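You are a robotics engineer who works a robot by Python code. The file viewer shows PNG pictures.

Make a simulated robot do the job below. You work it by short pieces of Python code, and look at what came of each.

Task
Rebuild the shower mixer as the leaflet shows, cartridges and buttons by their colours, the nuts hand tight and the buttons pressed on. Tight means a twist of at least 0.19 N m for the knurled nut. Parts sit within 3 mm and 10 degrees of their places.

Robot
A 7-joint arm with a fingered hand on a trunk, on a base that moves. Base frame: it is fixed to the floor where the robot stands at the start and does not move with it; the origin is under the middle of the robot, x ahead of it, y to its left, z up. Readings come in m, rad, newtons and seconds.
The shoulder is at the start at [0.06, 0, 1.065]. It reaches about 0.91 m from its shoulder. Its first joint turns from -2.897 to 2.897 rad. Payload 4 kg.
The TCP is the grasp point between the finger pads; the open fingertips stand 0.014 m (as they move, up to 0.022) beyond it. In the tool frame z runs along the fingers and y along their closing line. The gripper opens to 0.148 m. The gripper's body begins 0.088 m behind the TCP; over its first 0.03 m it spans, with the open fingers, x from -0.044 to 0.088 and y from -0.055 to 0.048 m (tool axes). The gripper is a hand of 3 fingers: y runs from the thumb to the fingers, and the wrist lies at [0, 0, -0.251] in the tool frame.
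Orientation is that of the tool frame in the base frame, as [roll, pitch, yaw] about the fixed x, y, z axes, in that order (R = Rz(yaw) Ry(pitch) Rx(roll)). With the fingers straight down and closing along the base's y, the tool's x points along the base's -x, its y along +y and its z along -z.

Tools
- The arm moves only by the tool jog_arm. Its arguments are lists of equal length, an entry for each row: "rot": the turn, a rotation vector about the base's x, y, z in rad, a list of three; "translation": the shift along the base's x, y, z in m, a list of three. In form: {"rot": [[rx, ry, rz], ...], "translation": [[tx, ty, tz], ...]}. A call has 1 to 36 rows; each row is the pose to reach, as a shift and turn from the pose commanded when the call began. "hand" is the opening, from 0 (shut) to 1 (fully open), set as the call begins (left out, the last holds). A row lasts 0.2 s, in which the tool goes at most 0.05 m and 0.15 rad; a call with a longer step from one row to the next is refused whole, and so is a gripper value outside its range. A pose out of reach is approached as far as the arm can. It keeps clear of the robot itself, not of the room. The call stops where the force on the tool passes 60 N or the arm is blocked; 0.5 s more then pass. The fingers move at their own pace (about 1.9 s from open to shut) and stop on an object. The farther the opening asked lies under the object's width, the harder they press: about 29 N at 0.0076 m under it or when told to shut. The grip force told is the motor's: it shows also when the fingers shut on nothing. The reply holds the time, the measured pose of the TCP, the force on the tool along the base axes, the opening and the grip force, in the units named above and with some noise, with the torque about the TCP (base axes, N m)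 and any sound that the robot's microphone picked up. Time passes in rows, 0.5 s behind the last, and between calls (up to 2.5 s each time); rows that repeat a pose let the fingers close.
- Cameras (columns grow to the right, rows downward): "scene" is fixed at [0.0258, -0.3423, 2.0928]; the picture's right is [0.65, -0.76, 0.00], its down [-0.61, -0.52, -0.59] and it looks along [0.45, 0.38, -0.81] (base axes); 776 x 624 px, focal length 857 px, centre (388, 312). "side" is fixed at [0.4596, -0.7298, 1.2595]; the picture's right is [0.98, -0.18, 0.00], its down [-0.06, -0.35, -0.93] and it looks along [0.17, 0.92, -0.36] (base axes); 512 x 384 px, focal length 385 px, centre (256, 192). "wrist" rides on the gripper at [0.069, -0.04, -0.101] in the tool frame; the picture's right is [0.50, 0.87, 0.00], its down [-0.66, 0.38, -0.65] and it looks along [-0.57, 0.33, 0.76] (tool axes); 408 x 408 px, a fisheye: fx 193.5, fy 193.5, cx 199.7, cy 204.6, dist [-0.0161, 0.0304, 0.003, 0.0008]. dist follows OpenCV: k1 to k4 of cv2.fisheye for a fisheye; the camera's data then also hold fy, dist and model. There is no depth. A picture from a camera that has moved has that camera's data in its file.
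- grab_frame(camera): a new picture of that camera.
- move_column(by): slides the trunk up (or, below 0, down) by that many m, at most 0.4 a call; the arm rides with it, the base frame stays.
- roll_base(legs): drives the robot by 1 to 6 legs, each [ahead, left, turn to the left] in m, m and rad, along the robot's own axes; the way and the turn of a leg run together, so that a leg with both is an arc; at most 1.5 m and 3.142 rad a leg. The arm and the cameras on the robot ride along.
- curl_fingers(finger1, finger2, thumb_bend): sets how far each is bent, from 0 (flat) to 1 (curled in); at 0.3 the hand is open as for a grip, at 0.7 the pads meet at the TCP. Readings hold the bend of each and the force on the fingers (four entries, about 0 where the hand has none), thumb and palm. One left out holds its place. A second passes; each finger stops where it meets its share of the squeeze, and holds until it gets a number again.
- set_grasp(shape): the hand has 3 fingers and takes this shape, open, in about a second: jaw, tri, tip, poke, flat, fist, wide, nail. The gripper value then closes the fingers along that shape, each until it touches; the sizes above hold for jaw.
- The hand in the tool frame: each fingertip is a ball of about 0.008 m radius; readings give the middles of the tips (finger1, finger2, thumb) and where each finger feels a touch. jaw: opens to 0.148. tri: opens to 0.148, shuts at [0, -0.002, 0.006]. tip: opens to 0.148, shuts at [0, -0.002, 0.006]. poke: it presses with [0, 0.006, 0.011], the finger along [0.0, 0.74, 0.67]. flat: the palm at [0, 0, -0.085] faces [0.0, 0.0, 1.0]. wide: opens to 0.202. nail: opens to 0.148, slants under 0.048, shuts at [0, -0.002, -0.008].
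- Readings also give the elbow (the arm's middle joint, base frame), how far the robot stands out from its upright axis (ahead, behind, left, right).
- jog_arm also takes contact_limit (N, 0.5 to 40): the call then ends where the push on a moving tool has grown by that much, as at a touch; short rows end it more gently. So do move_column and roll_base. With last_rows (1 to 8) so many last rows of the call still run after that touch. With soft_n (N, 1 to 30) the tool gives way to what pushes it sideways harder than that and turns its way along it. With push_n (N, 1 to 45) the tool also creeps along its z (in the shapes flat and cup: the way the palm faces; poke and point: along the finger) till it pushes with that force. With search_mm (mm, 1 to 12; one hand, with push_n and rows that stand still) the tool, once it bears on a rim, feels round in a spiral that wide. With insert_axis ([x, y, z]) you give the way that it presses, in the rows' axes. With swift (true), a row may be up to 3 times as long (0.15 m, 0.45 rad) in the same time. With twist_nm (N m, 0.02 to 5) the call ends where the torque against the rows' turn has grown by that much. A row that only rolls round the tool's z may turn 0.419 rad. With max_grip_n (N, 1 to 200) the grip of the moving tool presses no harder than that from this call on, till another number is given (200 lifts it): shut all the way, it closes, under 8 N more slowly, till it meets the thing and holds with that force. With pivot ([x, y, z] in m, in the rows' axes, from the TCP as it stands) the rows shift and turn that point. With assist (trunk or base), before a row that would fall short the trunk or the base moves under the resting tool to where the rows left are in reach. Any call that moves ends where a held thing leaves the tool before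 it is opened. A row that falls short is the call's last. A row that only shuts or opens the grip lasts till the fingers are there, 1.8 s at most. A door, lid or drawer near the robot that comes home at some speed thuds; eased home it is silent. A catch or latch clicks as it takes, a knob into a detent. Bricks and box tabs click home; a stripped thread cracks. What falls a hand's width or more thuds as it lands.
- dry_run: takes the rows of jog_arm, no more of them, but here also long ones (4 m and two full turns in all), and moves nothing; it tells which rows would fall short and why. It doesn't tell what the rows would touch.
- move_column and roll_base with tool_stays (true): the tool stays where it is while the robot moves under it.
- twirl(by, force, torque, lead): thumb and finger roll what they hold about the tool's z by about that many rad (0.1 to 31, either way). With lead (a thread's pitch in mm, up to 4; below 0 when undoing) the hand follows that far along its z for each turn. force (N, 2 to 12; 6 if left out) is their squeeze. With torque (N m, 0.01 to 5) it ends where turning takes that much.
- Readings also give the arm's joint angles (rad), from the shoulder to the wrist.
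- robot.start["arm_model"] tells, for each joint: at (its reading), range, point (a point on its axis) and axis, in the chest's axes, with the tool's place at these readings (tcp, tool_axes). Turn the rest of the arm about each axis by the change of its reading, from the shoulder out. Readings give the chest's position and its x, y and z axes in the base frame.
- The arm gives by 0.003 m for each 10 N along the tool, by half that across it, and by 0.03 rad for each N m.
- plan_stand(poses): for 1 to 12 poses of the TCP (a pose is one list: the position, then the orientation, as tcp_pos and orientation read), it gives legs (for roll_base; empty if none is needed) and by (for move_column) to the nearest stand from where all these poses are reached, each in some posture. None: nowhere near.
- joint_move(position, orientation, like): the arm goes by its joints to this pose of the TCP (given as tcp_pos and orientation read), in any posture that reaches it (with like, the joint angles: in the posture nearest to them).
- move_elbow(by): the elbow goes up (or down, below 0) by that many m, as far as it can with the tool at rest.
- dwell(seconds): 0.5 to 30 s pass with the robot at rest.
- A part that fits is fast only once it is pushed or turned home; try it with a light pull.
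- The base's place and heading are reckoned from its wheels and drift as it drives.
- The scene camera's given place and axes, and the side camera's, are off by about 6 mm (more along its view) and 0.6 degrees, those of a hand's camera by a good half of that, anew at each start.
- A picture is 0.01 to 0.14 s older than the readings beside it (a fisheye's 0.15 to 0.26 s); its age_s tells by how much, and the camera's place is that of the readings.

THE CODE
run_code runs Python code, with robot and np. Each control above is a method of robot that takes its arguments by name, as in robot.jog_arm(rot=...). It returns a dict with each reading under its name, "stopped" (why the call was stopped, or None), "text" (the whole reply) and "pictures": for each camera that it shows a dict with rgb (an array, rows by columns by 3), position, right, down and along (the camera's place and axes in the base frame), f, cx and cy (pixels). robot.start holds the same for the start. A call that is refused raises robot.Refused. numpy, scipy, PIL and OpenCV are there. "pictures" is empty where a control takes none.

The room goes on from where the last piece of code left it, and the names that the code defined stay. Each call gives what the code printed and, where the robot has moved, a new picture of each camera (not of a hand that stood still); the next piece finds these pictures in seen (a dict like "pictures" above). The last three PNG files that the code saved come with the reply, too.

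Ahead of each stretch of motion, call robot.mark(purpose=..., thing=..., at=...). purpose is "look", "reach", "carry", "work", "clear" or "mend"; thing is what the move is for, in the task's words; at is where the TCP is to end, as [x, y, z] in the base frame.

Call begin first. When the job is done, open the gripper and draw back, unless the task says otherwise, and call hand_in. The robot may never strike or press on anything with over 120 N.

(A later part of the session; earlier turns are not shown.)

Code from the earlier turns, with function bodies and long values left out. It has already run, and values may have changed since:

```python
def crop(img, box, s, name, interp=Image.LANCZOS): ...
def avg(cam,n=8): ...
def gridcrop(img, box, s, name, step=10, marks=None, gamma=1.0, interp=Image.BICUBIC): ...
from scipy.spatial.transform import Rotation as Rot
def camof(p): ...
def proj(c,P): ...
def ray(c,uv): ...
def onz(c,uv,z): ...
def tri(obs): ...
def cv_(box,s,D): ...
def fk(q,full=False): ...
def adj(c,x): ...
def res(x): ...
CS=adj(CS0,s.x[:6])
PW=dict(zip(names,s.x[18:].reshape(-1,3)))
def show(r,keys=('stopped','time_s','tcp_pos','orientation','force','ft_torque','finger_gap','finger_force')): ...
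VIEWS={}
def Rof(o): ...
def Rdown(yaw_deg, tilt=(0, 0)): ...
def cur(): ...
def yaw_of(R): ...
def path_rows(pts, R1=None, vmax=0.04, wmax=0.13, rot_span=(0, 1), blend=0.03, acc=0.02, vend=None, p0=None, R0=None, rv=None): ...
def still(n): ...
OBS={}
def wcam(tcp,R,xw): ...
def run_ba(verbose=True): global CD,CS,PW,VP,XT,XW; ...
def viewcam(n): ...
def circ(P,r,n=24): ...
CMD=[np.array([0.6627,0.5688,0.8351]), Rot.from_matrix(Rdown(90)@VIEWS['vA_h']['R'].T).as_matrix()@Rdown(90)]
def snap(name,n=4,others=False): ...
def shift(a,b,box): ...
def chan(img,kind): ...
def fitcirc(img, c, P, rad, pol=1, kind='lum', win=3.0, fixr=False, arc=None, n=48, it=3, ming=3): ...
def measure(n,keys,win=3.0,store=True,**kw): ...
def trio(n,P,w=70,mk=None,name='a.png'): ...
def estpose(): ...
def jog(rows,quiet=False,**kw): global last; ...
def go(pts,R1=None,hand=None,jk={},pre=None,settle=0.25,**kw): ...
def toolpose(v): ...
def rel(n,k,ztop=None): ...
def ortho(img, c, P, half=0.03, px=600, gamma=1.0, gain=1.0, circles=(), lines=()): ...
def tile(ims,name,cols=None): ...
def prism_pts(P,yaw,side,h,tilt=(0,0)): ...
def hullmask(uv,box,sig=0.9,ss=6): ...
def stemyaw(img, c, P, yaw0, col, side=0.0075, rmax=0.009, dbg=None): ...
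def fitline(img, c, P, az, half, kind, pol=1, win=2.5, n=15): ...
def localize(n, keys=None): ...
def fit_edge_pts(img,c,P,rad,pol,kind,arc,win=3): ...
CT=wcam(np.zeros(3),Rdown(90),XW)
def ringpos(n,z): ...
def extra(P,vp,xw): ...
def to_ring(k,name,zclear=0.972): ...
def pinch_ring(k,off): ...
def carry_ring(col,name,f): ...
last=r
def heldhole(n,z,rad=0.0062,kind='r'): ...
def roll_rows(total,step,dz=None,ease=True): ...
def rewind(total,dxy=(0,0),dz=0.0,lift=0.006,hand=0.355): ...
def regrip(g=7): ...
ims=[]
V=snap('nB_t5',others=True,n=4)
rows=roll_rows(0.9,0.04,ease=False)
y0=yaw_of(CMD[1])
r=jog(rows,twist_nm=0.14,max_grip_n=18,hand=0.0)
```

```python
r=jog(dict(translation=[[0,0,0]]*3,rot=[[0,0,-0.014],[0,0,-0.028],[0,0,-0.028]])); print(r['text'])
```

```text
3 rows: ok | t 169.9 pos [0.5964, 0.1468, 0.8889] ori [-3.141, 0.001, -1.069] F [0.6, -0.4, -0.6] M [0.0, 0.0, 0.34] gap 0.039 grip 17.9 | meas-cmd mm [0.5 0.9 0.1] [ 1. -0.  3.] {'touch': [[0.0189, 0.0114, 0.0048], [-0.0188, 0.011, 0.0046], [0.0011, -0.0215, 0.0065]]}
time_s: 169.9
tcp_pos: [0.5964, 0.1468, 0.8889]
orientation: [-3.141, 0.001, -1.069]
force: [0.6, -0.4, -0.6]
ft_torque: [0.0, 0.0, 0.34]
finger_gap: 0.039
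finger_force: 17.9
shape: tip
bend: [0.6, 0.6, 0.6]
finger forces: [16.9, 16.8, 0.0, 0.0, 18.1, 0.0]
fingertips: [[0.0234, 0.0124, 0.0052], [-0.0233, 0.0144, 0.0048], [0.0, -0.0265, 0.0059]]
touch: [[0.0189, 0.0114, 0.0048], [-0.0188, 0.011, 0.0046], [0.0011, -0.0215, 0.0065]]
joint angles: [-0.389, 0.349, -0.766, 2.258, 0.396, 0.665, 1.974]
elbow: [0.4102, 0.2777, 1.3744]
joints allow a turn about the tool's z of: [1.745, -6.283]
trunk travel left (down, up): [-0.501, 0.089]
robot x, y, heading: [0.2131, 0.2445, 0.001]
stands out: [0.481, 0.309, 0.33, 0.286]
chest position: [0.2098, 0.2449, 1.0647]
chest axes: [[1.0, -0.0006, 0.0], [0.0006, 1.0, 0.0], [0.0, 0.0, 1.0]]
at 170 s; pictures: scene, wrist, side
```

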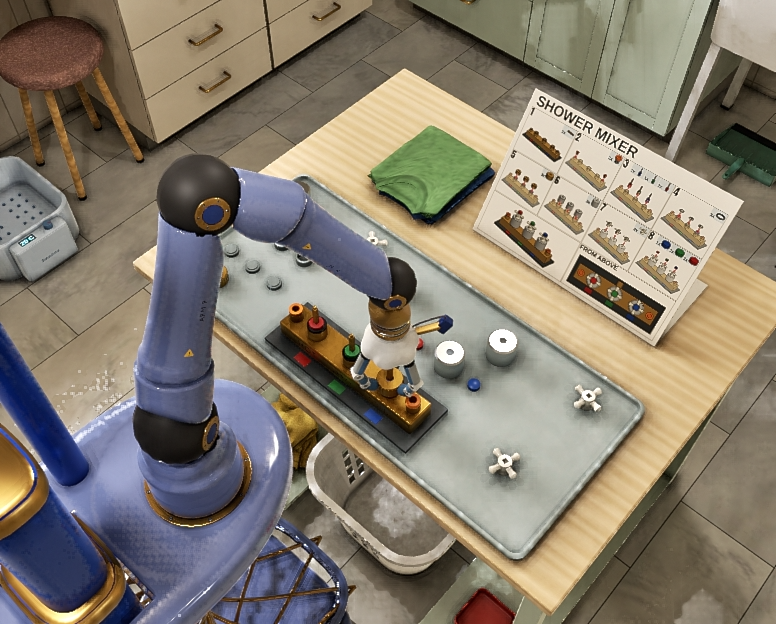

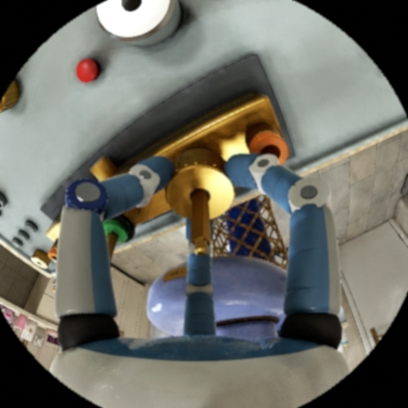

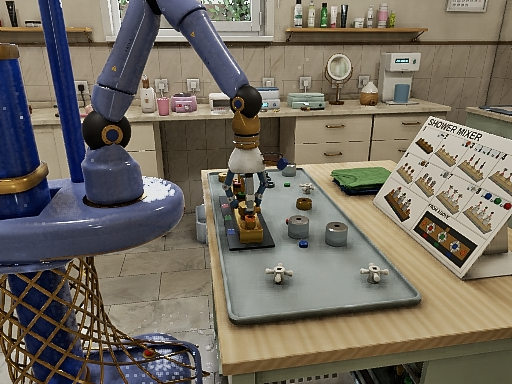

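```python
CMD[0]=np.array([0.5964,0.1466,0.888])
robot.mark(purpose="reach",thing="second knurled nut",at=[0.7887,0.2835,0.83])
P=PW['nB'][:2]+[0.0005,0.0003]
r=go([[*CMD[0][:2],0.98],[*P,0.935],[*P,0.862]],Rdown(75),hand=0.32,pre=[[0,0,0.001]],blend=0.04,vmax=0.04,acc=0.012,vend=0.012,rot_span=(0.05,1.0),wmax=0.145); print(r['joint angles'])
V=snap('n2_h',others=True,n=4)
mk=measure('n2_h',['nB','sl2','sl3']); t,R=localize('n2_h')
off=(onz(viewcam('n2_h'),OBS['n2_h']['nB'],PW['nB'][2])-t)[:2]; print(off*1000)
trio('n2_h',PW['nB'],mk=mk)
```

```text
21 rows: ok | t 174.5 pos [0.7903, 0.2825, 0.8625] ori [-3.136, -0.001, 1.299] F [-0.1, -0.6, 0.3] M [0.01, -0.02, -0.01] gap 0.0462 grip 0.0 | meas-cmd mm [ 1.1 -1.3  0.5] [  2.   5. -10.] {}
[-0.202, 0.733, -0.185, 1.543, 0.161, 0.887, 0.23]
n2_h nB d mm [-0.1  0.5] r 6.0 n 48 res 0.15 uv [197.7 168.1]
n2_h sl2 d mm [-0.1  0.9] r 5.8 n 48 res 0.11 uv [118.1 275.9]
n2_h sl3 d mm [-0.5  0.8] r 6.0 n 48 res 0.1 uv [171.8 300.1]
n2_h tcp [0.7899 0.2832 0.8618] minus cmd mm [ 0.7 -0.6 -0.2] yaw 74.51 tilt [-4.2  2.1] res [-0.   0.  -0.   0.   0.1 -0. ]
[-1.1432  0.3371]
at 174 s; pictures: scene, wrist, side, a.png
```

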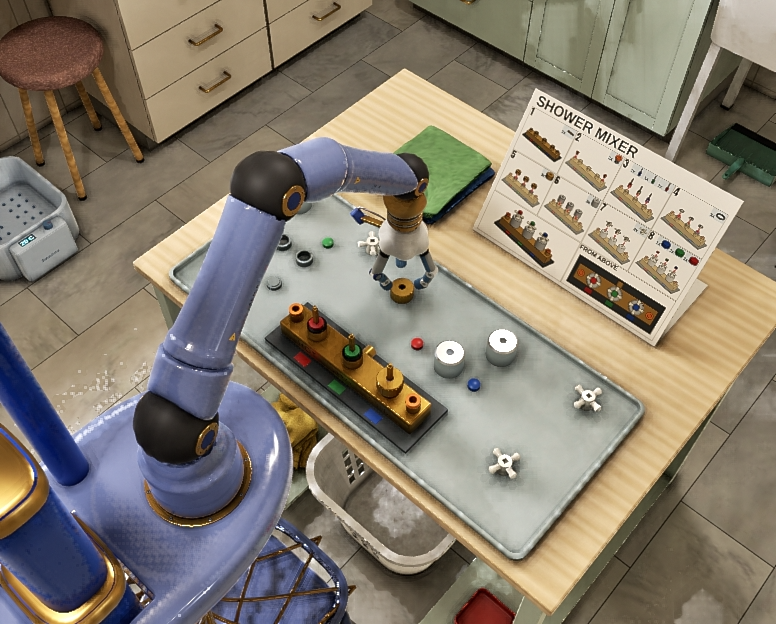

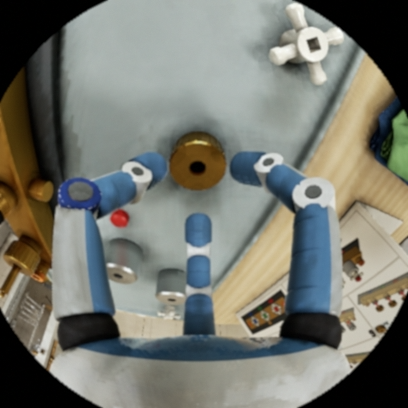

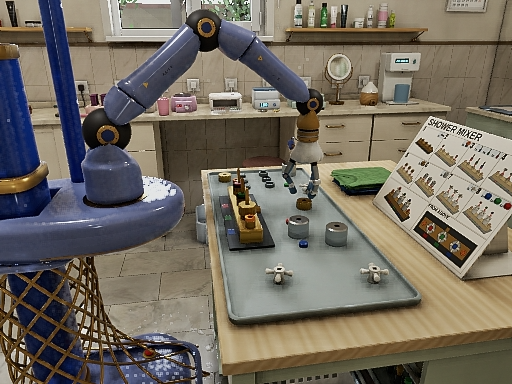

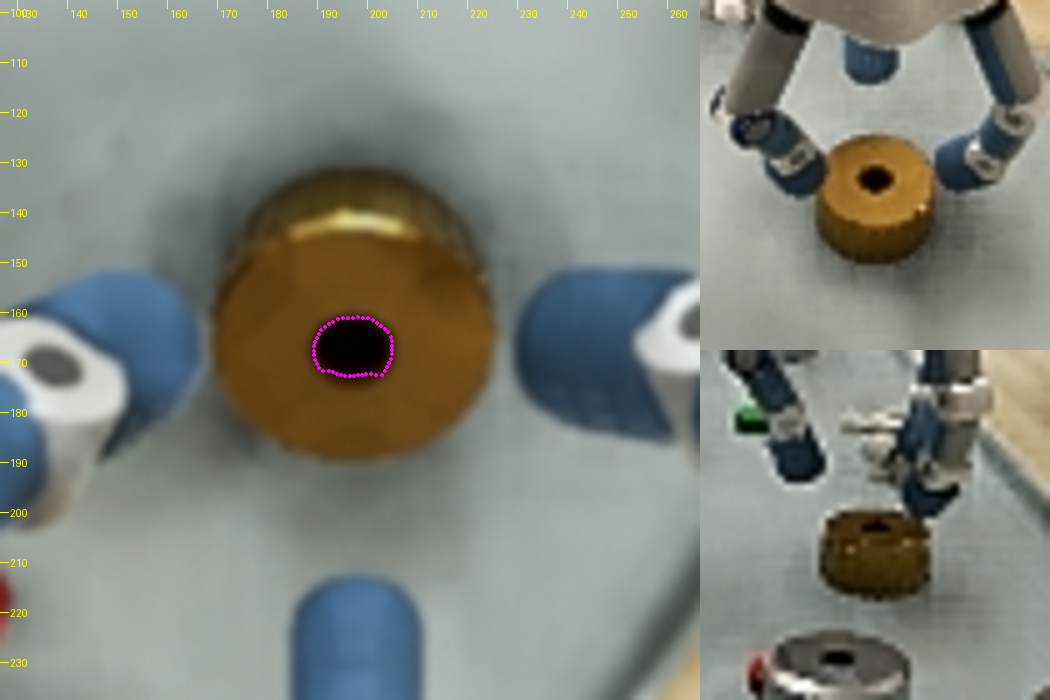

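```python
CMD[1]=Rot.from_rotvec([0,0,-0.008]).as_matrix()@CMD[1]
def pick_nut(off,yaw,z=0.8297):
    r=go([[*(CMD[0][:2]+off),z]],Rdown(yaw),hand=0.378,vmax=0.011,acc=0.005,vend=0.006)
    r=jog(still(2),hand=0.0,max_grip_n=12); print(r['fingertips'],r['finger forces'])
    assert 0.037<r['finger_gap']<0.046 and all(t is not None for t in r['touch'])
def carry_nut(col,yaw,name,keys):
    robot.mark(purpose="carry",thing=name,at=[*map(float,PW['h'+col][:2]),0.894])
    P=PW['h'+col][:2]+[0.0003,0.0006]
    r=go([[*CMD[0][:2],0.975],[*P,0.985],[*P,0.962]],Rdown(yaw),blend=0.04,vmax=0.04,acc=0.012,vend=0.008,rot_span=(0.03,1.0),wmax=0.146); print(r['fingertips'],r['finger forces'],r['joint angles'],r["joints allow a turn about the tool's z of"])
    n='n'+col+'_hov'; V=snap(n,others=True,n=6); heldhole(n,0.0015)
    mk=measure(n,keys); t,R=localize(n); c=viewcam(n)
    off=(PW['h'+col]-t)[:2]; print('boss - tcp',off*1000)
    gridcrop(V['w']['rgb'],(40,20,360,300),3.4,'a.png',step=20,marks=mk+[proj(c,PW[k])[0]-0.5 for k in PW]+list(proj(c,circ(PW['top'+col],0.012))-0.5))
    return off
pick_nut(off,80)
PW['nutB']=PW['hB']+[0,0,0.0122]
off=carry_nut('G',238,"second knurled nut",['sl2','sl3','vR'])
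```

```text
6 rows: ok | t 176.0 pos [0.7871, 0.2839, 0.8305] ori [-3.133, 0.002, 1.392] F [0.1, -0.2, -0.5] M [-0.02, 0.02, 0.0] gap 0.0558 grip 0.2 | meas-cmd mm [-1.  -0.3  0.8] [-0.  9. -4.] {}
2 rows: ok | t 177.6 pos [0.7873, 0.2841, 0.8301] ori [-3.133, 0.002, 1.392] F [-0.1, 0.4, 0.0] M [0.03, 0.0, 0.0] gap 0.041 grip 11.6 | meas-cmd mm [-0.8 -0.1  0.4] [-0.  9. -4.] {'mean force': [-0.1, 0.05, 0.34], 'touch': [[0.018, 0.0115, 0.0044], [-0.0209, 0.0113, 0.005], [0.0012, -0.021, 0.0043]]}
[[0.0233, 0.0145, 0.0048], [-0.0248, 0.014, 0.0054], [0.0003, -0.0265, 0.0046]] [9.6, 10.5, 0.0, 0.0, 10.1, 0.1]
22 rows: ok | t 182.3 pos [0.5961, 0.2322, 0.9632] ori [-3.14, -0.003, -2.13] F [-0.1, 0.3, -1.1] M [-0.01, -0.01, 0.02] gap 0.041 grip 12.3 | meas-cmd mm [-1.6  0.9  1.2] [-3.  0. -1.] {'touch': [[0.0188, 0.0111, 0.0045], [-0.0198, 0.011, 0.0054], [-0.0002, -0.0212, 0.004]]}
[[0.0247, 0.0125, 0.0041], [-0.0234, 0.0143, 0.0053], [-0.0001, -0.0252, 0.0052]] [9.6, 9.6, 0.1, 0.1, 9.7, 0.0] [0.298, 0.072, 0.271, 2.22, -0.03, 0.852, -2.592] [5.585, -0.349]
nG_hov hole in hand (yaw-90 axes) mm [ 0.73 -0.43  1.5 ] r 6.51 uv [199.41 195.98]
nG_hov sl2 d mm [-0.4  0.9] r 5.8 n 48 res 0.1 uv [77.1 53.3]
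nG_hov sl3 none
nG_hov vR d mm [-0.3  1.7] r 6.7 n 37 res 0.09 uv [195.2  -1.1]
nG_hov tcp [0.597  0.2307 0.9617] minus cmd mm [-0.7 -0.6 -0.3] yaw -122.02 tilt [-0.  -4.3] res [ 0.1  0.2 -0.1 -0.4]
boss - tcp [0.4009 0.0003]
at 182 s; pictures: scene, wrist, side, a.png
```

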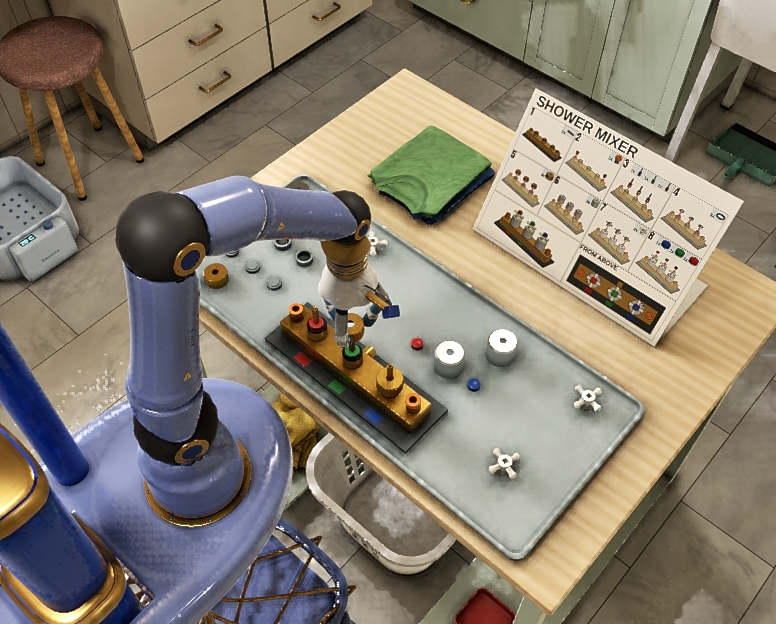

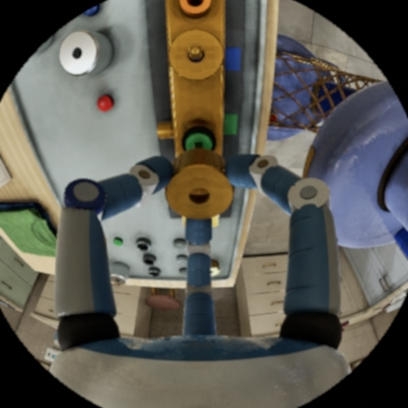

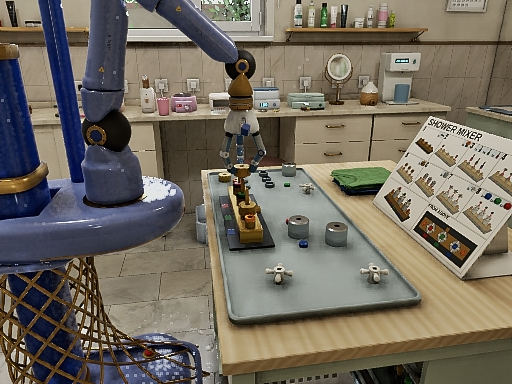

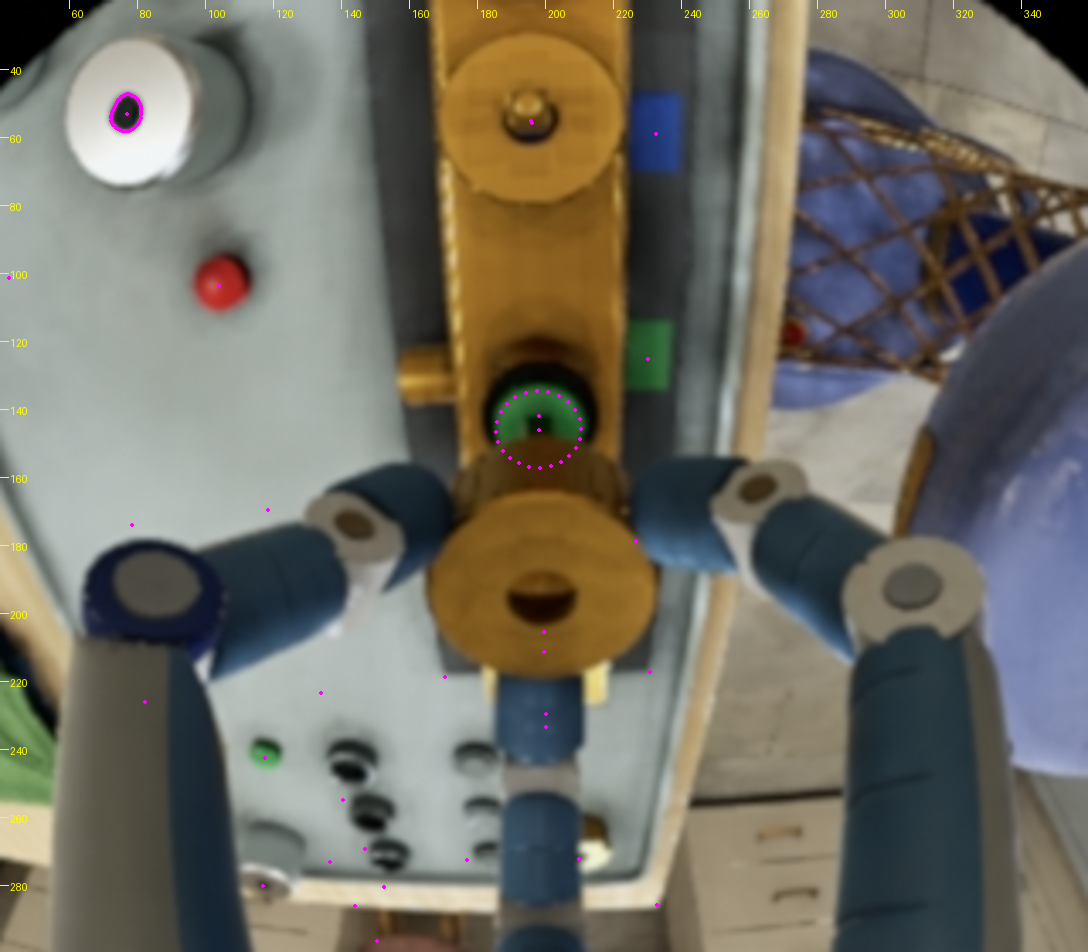

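```python
n='nG_hov'; OBS[n].pop('vR'); VP.pop(n); V=VIEWS[n]; c=viewcam(n)
f=fitcirc(V['w']['f32'],c,PW['nutB'],0.0217,-1,'r',win=3); print('nutB',f['P']-PW['nutB'],f['r'],f['n'],f['rms']); OBS[n]['nutB']=f['uv']
g=fitcirc(V['w']['f32'],c,PW['topG'],0.012,-1,'gr',arc=(175,365),fixr=True); print('topG',g['P']-PW['topG'],g['r'])
g2=fitcirc(V['w']['f32'],c,PW['hG']+[0,0,0.002],0.0176,1,'r',arc=(175,365)); print('ring',g2['P']-PW['hG'],g2['r'])
t,R=localize(n); print((PW['hG']-t)[:2]*1000)
tile([ortho(V['w']['f32'],viewcam(n),PW['nutB'],0.03,500,circles=(0.0217,0.0062)),ortho(V['w']['f32'],viewcam(n),PW['topG'],0.03,500,circles=(0.012,),gamma=0.7)],'a.png')
```

```text
nutB [-0.0002  0.0008  0.    ] 0.021239694941459462 45 0.10855452203630685
topG [-0.0002 -0.0013  0.    ] 0.012
ring [-0.0007  0.0001  0.002 ] 0.017133116898249118
nG_hov tcp [0.597  0.2312 0.9616] minus cmd mm [-0.7 -0.1 -0.4] yaw -122.09 tilt [ 0.4 -4.3] res [-0. -0. -0. -0.]
[ 0.3878 -0.4679]
at 182 s; pictures: a.png
```

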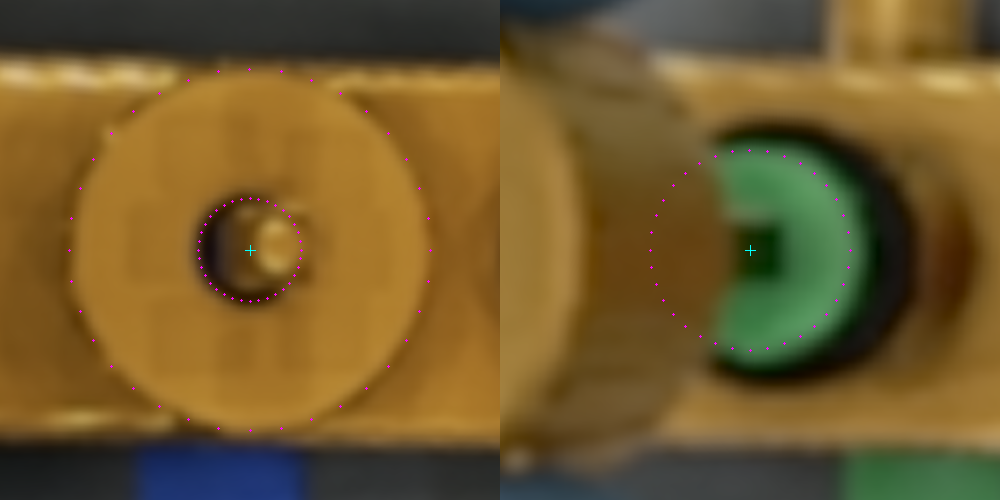

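```python
def seat_nut(col,d,yaw):
    P=CMD[0][:2]+d
    r=go([[*P,0.945],[*P,0.888]],Rdown(yaw),vmax=0.005,acc=0.005,vend=0.003,blend=0.008,settle=0,jk=dict(contact_limit=3.5))
    n='n'+col+'_on'; V=snap(n,others=True,n=4); f=heldhole(n,0.0015); t=toolpose(V)[0]; print(t)
    return t
t=seat_nut('G',np.array([0.0004,-0.0008]),238)
assert t[2]<0.8975
robot.mark(purpose="work",thing="second knurled nut",at=[0.5974,0.2307,0.888])
r=jog(roll_rows(5.5,0.38),push_n=4,twist_nm=0.15,max_grip_n=9); print(r['joint angles'])
V=snap('nG_t1',others=True,n=4); print(toolpose(V)[0]); heldhole('nG_t1',0.0015)
trio('nG_t1',toolpose(V)[0],w=65)
```

```text
16 rows: stopped in row 16: the force on the tool changed by as much  | t 186.0 pos [0.598, 0.2315, 0.8947] ori [-3.141, -0.001, -2.134] F [-1.2, -0.5, 0.1] M [0.0, -0.01, -0.02] gap 0.0411 grip 12.0 | meas-cmd mm [-0.1  1.   0.8] [-1.  0. -5.] {'touch': [[0.0189, 0.0116, 0.0054], [-0.0198, 0.0105, 0.0049], [0.0001, -0.0209, 0.0047]]}
nG_on hole in hand (yaw-90 axes) mm [ 0.95 -0.67  1.5 ] r 6.52 uv [199.51 196.38]
[0.5977 0.2312 0.8928]
16 rows: ok | t 189.7 pos [0.5971, 0.2306, 0.8934] ori [-3.138, 0.002, -1.345] F [1.2, -0.6, 1.7] M [0.05, 0.01, 0.04] gap 0.0422 grip 8.9 | meas-cmd mm [-1.   0.1  1. ] [ 3. -3.  1.] {'touch': [[0.0189, 0.0109, 0.0049], [-0.0193, 0.0101, 0.005], [0.0003, -0.0218, 0.0047]]}
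[-0.597, 0.283, -0.707, 2.3, 0.312, 0.644, 2.574]
[0.597  0.2313 0.8917]
nG_t1 hole in hand (yaw-90 axes) mm [ 0.44 -1.19  1.5 ] r 6.64 uv [198.41 196.62]
at 190 s; pictures: scene, wrist, side, a.png
```

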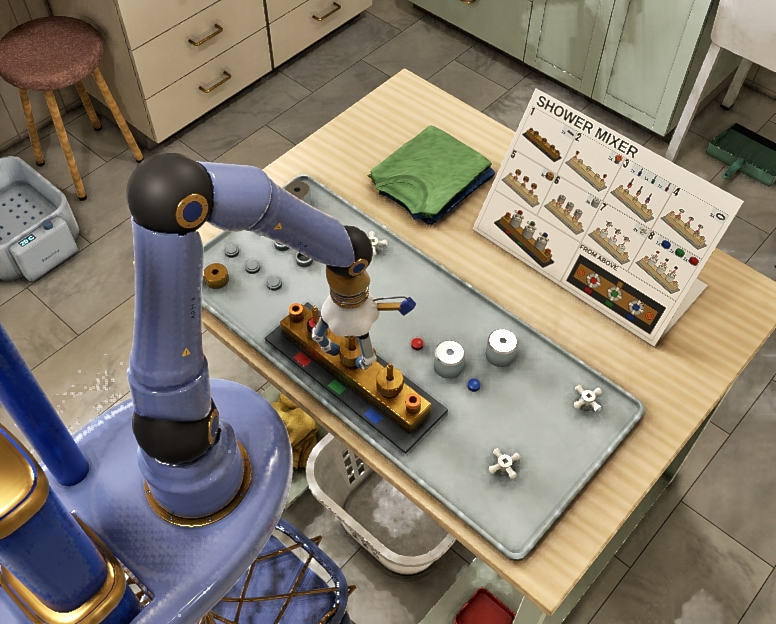

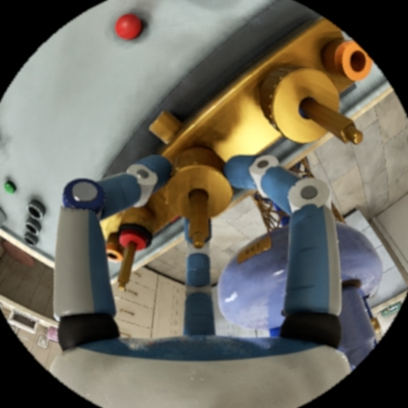

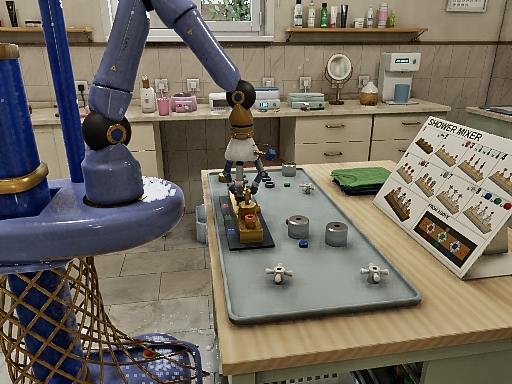

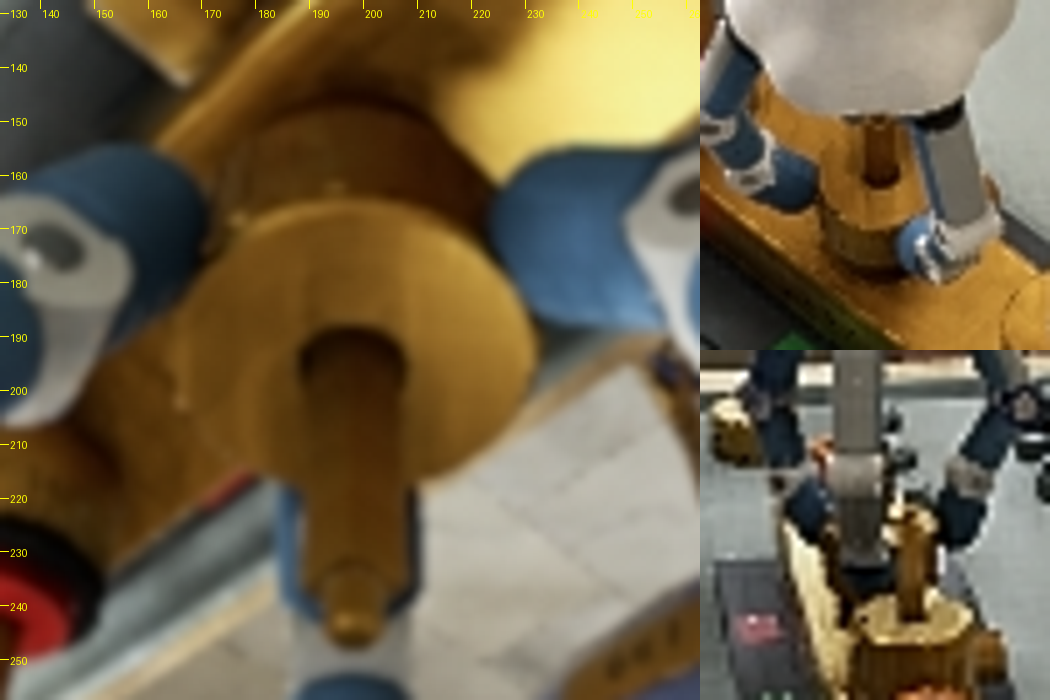

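```python
def rewind(total,dxy=(0,0),dz=0.0,lift=0.0,hand=0.355):
    up=0.0003*max(last['force'][2],0)
    n=int(np.ceil(total/0.41))+1; w=np.ones(n); w[0]=w[-1]=0.5; a=np.cumsum(w)/w.sum()*total
    end=[dxy[0],dxy[1],up+dz]; top=[dxy[0],dxy[1],up+dz+lift]
    T=[top]+[top]*n; W=[[0,0,0]]+[[0,0,float(x)] for x in a]
    if lift: T.append(end); W.append(W[-1])
    return jog(dict(translation=T,rot=W),hand=hand)
def regrip(g=9):
    r=jog(still(1),hand=0.0,max_grip_n=g)
    assert 0.037<r['finger_gap']<0.046 and all(t is not None for t in r.get('touch',[None])), 'no grip'
    return r
def last_stroke(fast,total,slow=0.16):
    a=[0.19]
    while a[-1]<total:
        a.append(min(total,a[-1]+(0.38 if a[-1]+0.38<fast else slow)))
    return dict(translation=[[0,0,0]]*len(a),rot=[[0,0,-x] for x in a])
def run_down(lift=0.0,dz=0.0006):
    for i in (2,3,4):
        rewind(5.5,dz=dz,lift=lift); regrip()
        y0=yaw_of(CMD[1])
        r=jog(roll_rows(5.5,0.38) if i<4 else last_stroke(3.9,5.6),push_n=2.5,twist_nm=0.15)
        print('stroke',i,'turned',round(np.radians((y0-yaw_of(CMD[1]))%360),2))
        if r['stopped']: break
    return r
r=run_down()
V=snap('nG_t4',others=True,n=4); print(toolpose(V)[0],r['text']); heldhole('nG_t4',0.0015)
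trio('nG_t4',toolpose(V)[0],w=65)
```

```text
16 rows: ok | t 193.2 pos [0.5986, 0.2306, 0.8917] ori [3.141, 0.001, -2.128] F [0.7, -0.6, 0.6] M [-0.03, -0.02, 0.0] gap 0.0535 grip 0.0 | meas-cmd mm [ 0.5  0.1 -1.8] [ 1. -0.  1.] {}
1 rows: ok | t 194.5 pos [0.5984, 0.2309, 0.8915] ori [3.14, 0.0, -2.13] F [-0.6, 0.0, 0.3] M [-0.03, -0.01, -0.01] gap 0.0406 grip 8.9 | meas-cmd mm [ 0.3  0.4 -2. ] [ 1.  1. -1.] {'mean force': [-0.2, 0.06, 0.22], 'touch': [[0.0195, 0.0109, 0.0059], [-0.0192, 0.0113, 0.0063], [-0.0003, -0.021, 0.0053]]}
16 rows: ok | t 198.2 pos [0.5975, 0.2314, 0.8899] ori [-3.139, 0.004, -1.355] F [0.3, 1.7, 2.9] M [-0.03, 0.05, 0.03] gap 0.0416 grip 8.5 | meas-cmd mm [-0.6  0.9  1.4] [ 4. -2. -9.] {'touch': [[0.0199, 0.0102, 0.005], [-0.0188, 0.011, 0.0045], [-0.0008, -0.0211, 0.0052]]}
stroke 2 turned 5.5
16 rows: ok | t 201.7 pos [0.5982, 0.2308, 0.8907] ori [3.14, -0.001, -2.126] F [0.2, 0.0, -0.2] M [-0.04, 0.01, -0.01] gap 0.0527 grip 0.1 | meas-cmd mm [0.1 0.3 0.7] [-0.  2.  3.] {}
1 rows: ok | t 203.2 pos [0.598, 0.2308, 0.8902] ori [3.14, 0.0, -2.134] F [-0.1, -0.1, 0.3] M [0.03, 0.03, -0.03] gap 0.0417 grip 8.6 | meas-cmd mm [-0.1  0.3  0.2] [ 1.  1. -5.] {'mean force': [-0.25, 0.2, 0.11], 'touch': [[0.02, 0.0118, 0.0049], [-0.0193, 0.012, 0.0061], [-0.0009, -0.0221, 0.0055]]}
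16 rows: ok | t 206.9 pos [0.5968, 0.2309, 0.8897] ori [-3.141, 0.005, -1.351] F [0.2, 0.8, 2.3] M [0.01, 0.03, 0.0] gap 0.0422 grip 8.8 | meas-cmd mm [-1.3  0.4  1.2] [ 5.  1. -5.] {'touch': [[0.0191, 0.0109, 0.0054], [-0.0189, 0.0122, 0.0057], [-0.0007, -0.0219, 0.0048]]}
stroke 3 turned 5.5
16 rows: ok | t 210.4 pos [0.597, 0.2305, 0.8901] ori [3.139, 0.001, -2.123] F [0.3, -0.4, 0.2] M [-0.03, 0.0, -0.02] gap 0.0516 grip 0.0 | meas-cmd mm [-1.1 -0.   0.3] [2. 2. 6.] {}
1 rows: ok | t 211.7 pos [0.5971, 0.2306, 0.8897] ori [-3.141, 0.0, -2.128] F [0.4, 0.7, 0.3] M [0.02, 0.0, 0.07] gap 0.0397 grip 9.2 | meas-cmd mm [-1.   0.1 -0.1] [-0. -1.  1.] {'mean force': [0.27, 0.29, -0.28], 'touch': [[0.0193, 0.0118, 0.0058], [-0.0198, 0.0109, 0.0065], [0.0002, -0.0209, 0.0061]]}
23 rows: stopped in row 20: the torque grew by the amount asked; the  | t 216.4 pos [0.5981, 0.2303, 0.8868] ori [-3.136, -0.003, -0.904] F [0.4, -0.7, 0.6] M [0.0, -0.01, 0.19] gap 0.0408 grip 9.1 | meas-cmd mm [ 0.  -0.2  0.7] [ 1. -6.  0.] {'touch': [[0.019, 0.0097, 0.0063], [-0.0201, 0.013, 0.0054], [-0.0007, -0.0221, 0.0065]]}
stroke 4 turned 5.06
[0.5986 0.2301 0.8859] time_s: 216.4
tcp_pos: [0.5981, 0.2303, 0.8868]
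orientation: [-3.136, -0.003, -0.904]
force: [0.4, -0.7, 0.6]
ft_torque: [0.0, -0.01, 0.19]
finger_gap: 0.0408
finger_force: 9.1
shape: tip
bend: [0.6, 0.59, 0.59]
finger forces: [7.9, 8.7, 0.1, 0.1, 7.4, 0.0]
fingertips: [[0.0244, 0.0108, 0.0052], [-0.0252, 0.0154, 0.0061], [-0.0001, -0.0273, 0.0051]]
touch: [[0.019, 0.0097, 0.0063], [-0.0201, 0.013, 0.0054], [-0.0007, -0.0221, 0.0065]]
joint angles: [-0.452, 0.274, -0.546, 2.306, 0.251, 0.611, 2.19]
elbow: [0.3884, 0.2793, 1.3806]
joints allow a turn about the tool's z of: [1.571, -6.283]
trunk travel left (down, up): [-0.501, 0.089]
robot x, y, heading: [0.2131, 0.2445, 0.001]
stands out: [0.49, 0.309, 0.33, 0.286]
chest position: [0.2098, 0.2449, 1.0647]
chest axes: [[1.0, -0.0008, 0.0], [0.0008, 1.0, 0.0], [0.0, 0.0, 1.0]]
stopped in row 20: the torque grew by the amount asked; the commanded pose is now the measured one
nG_t4 hole in hand (yaw-90 axes) mm [ 1.63 -3.78  1.5 ] r 6.74 uv [198.03 200.03]
at 216 s; pictures: scene, wrist, side, a.png
```

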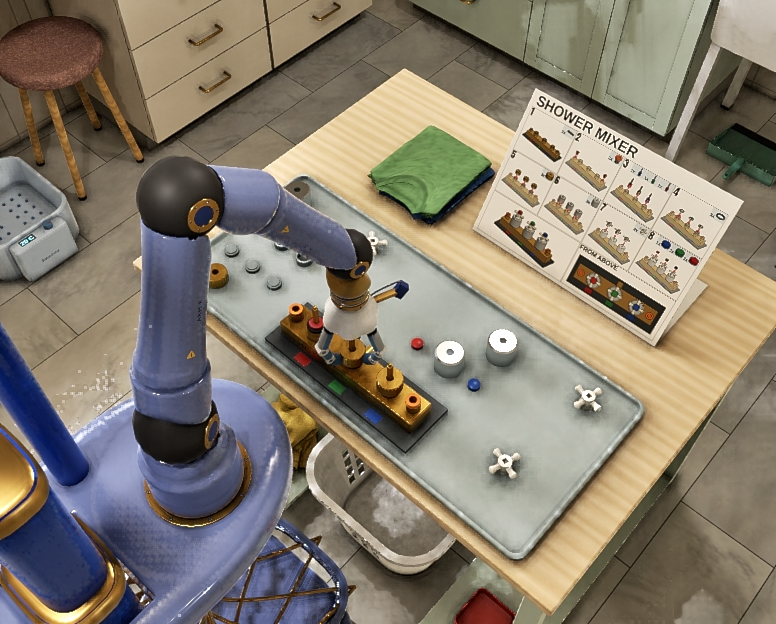

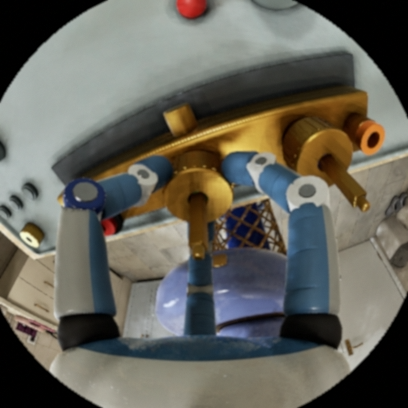

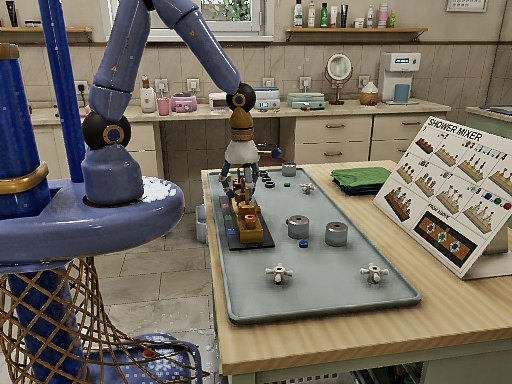

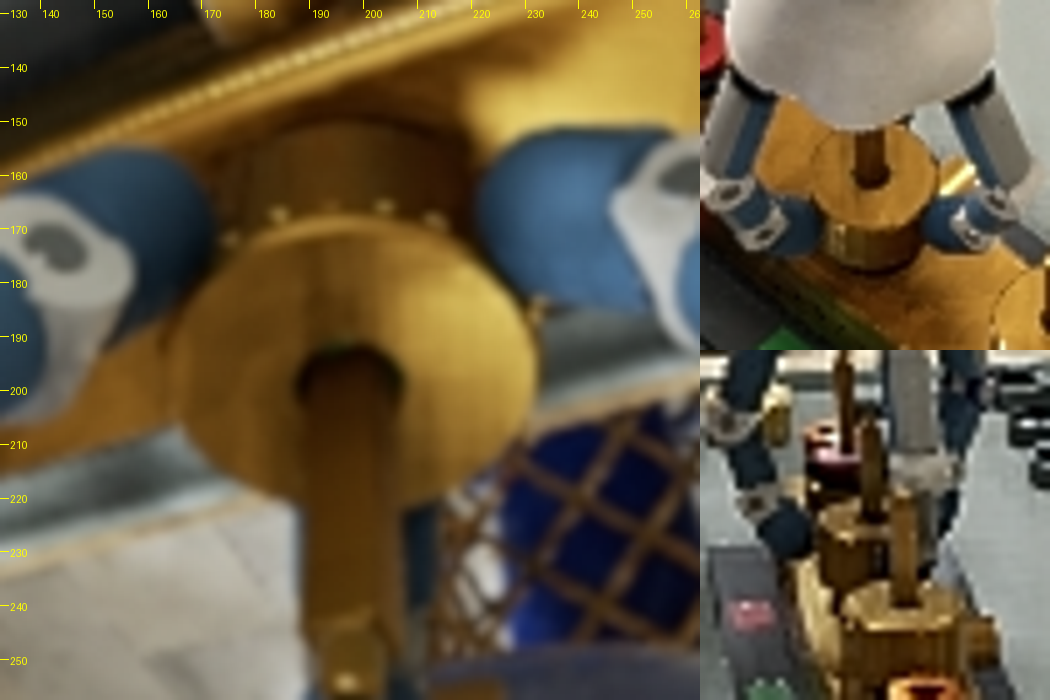

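```python
def snug(a):
    r=jog(dict(translation=[[0,0,0]]*5,rot=[[0,0,0],[0,0,0],[0,0,-a/2],[0,0,-a],[0,0,-a]]),max_grip_n=18,hand=0.0); return r
r=snug(0.028); print(r['text'])
```

```text
5 rows: ok | t 217.5 pos [0.599, 0.23, 0.8857] ori [-3.137, -0.002, -0.929] F [1.6, 0.2, 0.5] M [0.02, 0.0, 0.22] gap 0.0391 grip 17.7 | meas-cmd mm [ 0.9 -0.5 -0.4] [ 1. -5.  3.] {'touch': [[0.0195, 0.0092, 0.0055], [-0.021, 0.0118, 0.006], [-0.001, -0.0211, 0.0052]]}
time_s: 217.5
tcp_pos: [0.599, 0.23, 0.8857]
orientation: [-3.137, -0.002, -0.929]
force: [1.6, 0.2, 0.5]
ft_torque: [0.02, 0.0, 0.22]
finger_gap: 0.0391
finger_force: 17.7
shape: tip
bend: [0.61, 0.59, 0.6]
finger forces: [15.7, 17.1, 0.0, 0.0, 15.6, 0.0]
fingertips: [[0.0234, 0.0118, 0.0048], [-0.0248, 0.013, 0.0066], [0.0001, -0.026, 0.0046]]
touch: [[0.0195, 0.0092, 0.0055], [-0.021, 0.0118, 0.006], [-0.001, -0.0211, 0.0052]]
joint angles: [-0.456, 0.278, -0.55, 2.302, 0.257, 0.611, 2.21]
elbow: [0.3879, 0.2809, 1.3803]
joints allow a turn about the tool's z of: [1.571, -6.283]
trunk travel left (down, up): [-0.501, 0.089]
robot x, y, heading: [0.2131, 0.2445, 0.001]
stands out: [0.49, 0.309, 0.33, 0.286]
chest position: [0.2098, 0.245, 1.0647]
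chest axes: [[1.0, -0.0006, -0.0001], [0.0006, 1.0, -0.0001], [0.0001, 0.0001, 1.0]]
at 218 s; pictures: scene, wrist, side
```

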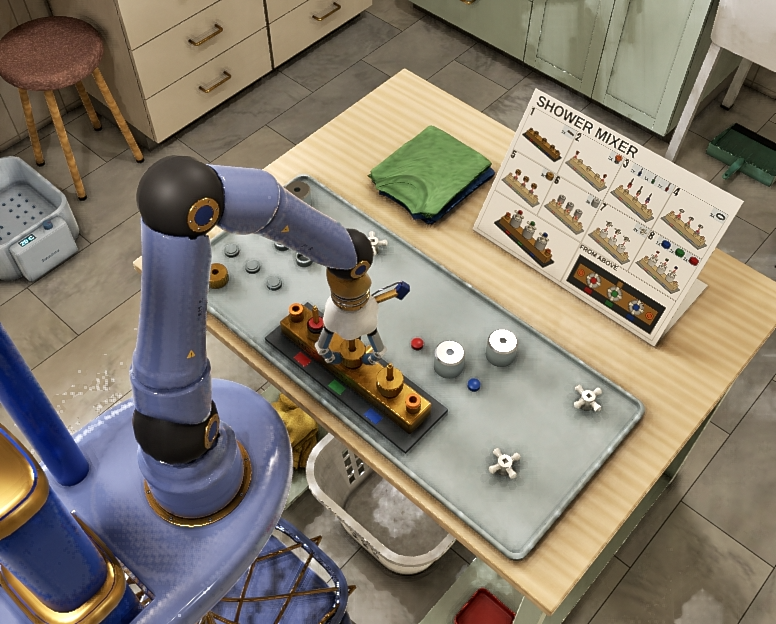

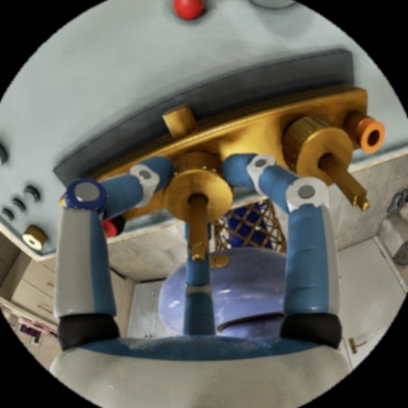

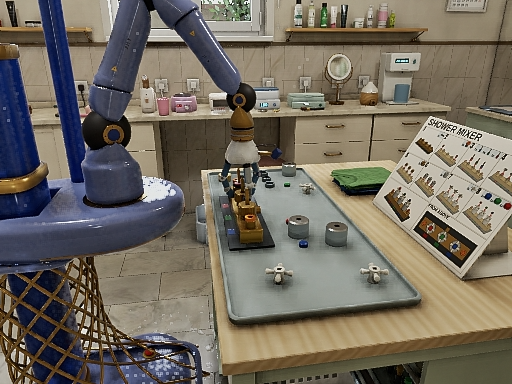

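```python
r=jog(dict(translation=[[0,0,0]]*3,rot=[[0,0,-0.014],[0,0,-0.028],[0,0,-0.028]])); print(r['text'])
```

```text
3 rows: ok | t 218.2 pos [0.5988, 0.23, 0.8857] ori [-3.138, -0.002, -0.957] F [0.9, -0.2, -0.5] M [-0.02, 0.02, 0.26] gap 0.0391 grip 18.1 | meas-cmd mm [ 0.7 -0.5 -0.4] [ 0. -4.  3.] {'touch': [[0.0177, 0.0116, 0.0042], [-0.0202, 0.0122, 0.0056], [-0.0011, -0.0203, 0.0044]]}
time_s: 218.2
tcp_pos: [0.5988, 0.23, 0.8857]
orientation: [-3.138, -0.002, -0.957]
force: [0.9, -0.2, -0.5]
ft_torque: [-0.02, 0.02, 0.26]
finger_gap: 0.0391
finger_force: 18.1
shape: tip
bend: [0.61, 0.59, 0.6]
finger forces: [14.1, 16.8, 0.0, 0.1, 16.1, 0.0]
fingertips: [[0.0214, 0.0147, 0.0049], [-0.0248, 0.013, 0.0066], [0.0001, -0.026, 0.0046]]
touch: [[0.0177, 0.0116, 0.0042], [-0.0202, 0.0122, 0.0056], [-0.0011, -0.0203, 0.0044]]
joint angles: [-0.461, 0.278, -0.557, 2.304, 0.26, 0.611, 2.236]
elbow: [0.3872, 0.2801, 1.38]
joints allow a turn about the tool's z of: [1.571, -6.283]
trunk travel left (down, up): [-0.501, 0.089]
robot x, y, heading: [0.2131, 0.2445, 0.001]
stands out: [0.488, 0.309, 0.33, 0.286]
chest position: [0.2098, 0.2449, 1.0647]
chest axes: [[1.0, -0.0006, -0.0001], [0.0006, 1.0, 0.0], [0.0001, 0.0, 1.0]]
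at 218 s; pictures: scene, wrist, side
```

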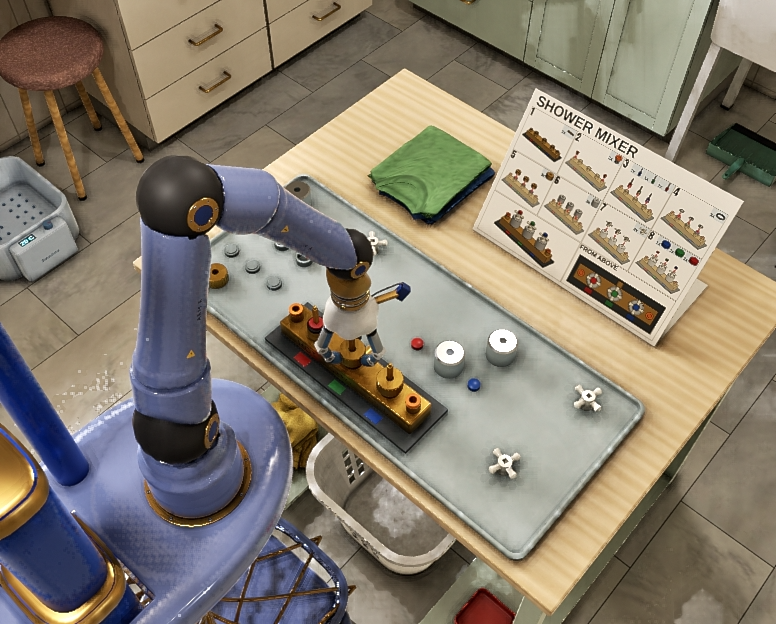

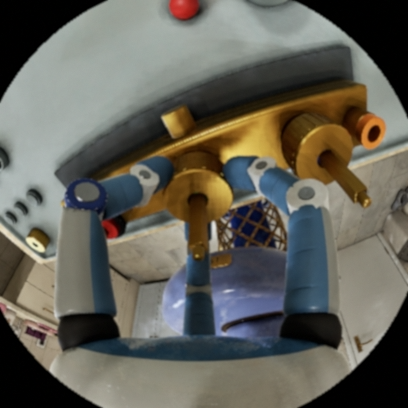

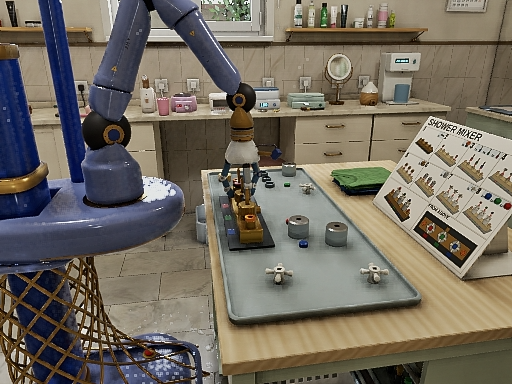

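```python
CMD[0]=np.array([0.5986,0.2301,0.8857]); CMD[1]=Rot.from_rotvec([0.0,-0.003,-0.002]).as_matrix()@CMD[1]
robot.mark(purpose="reach",thing="third knurled nut",at=[0.5825,0.571,0.83])
P=PW['nA'][:2]+[0.0003,0.0003]
r=go([[*CMD[0][:2],0.982],[*P,0.95],[*P,0.8297]],Rdown(92),hand=0.378,pre=[[0,0,0.001]],blend=0.04,vmax=0.04,acc=0.012,vend=0.008,rot_span=(0.04,0.95),wmax=0.146); print(r['joint angles'])
V=snap('n3_d',others=True,n=4)
mk=measure('n3_d',['nA']); t,R=localize('n3_d'); heldhole('n3_d',0.001)
off=(onz(viewcam('n3_d'),OBS['n3_d']['nA'],PW['nA'][2])-t)[:2]; print(off*1000)
trio('n3_d',PW['nA'],mk=mk)
```

```text
24 rows: ok | t 223.3 pos [0.582, 0.5723, 0.8304] ori [-3.139, 0.003, 1.602] F [-0.4, 0.2, -0.1] M [0.02, 0.01, 0.0] gap 0.0551 grip 0.0 | meas-cmd mm [-0.8  1.   0.7] [-3.  2. -4.] {}
[-0.754, 0.634, 0.072, 1.859, -0.068, 0.658, 0.833]
n3_d nA d mm [-0.5  1.6] r 6.3 n 48 res 0.09 uv [197.4 195.5]
n3_d tcp [0.583  0.5721 0.8292] minus cmd mm [ 0.2  0.8 -0.5] yaw 91.89 tilt [-3.2 -2.4] res [-0.   0.1]
n3_d hole in hand (yaw-90 axes) mm [-0.4  -1.07  1.  ] r 6.42 uv [197.37 195.49]
[-0.4882 -1.0603]
at 223 s; pictures: scene, wrist, side, a.png
```

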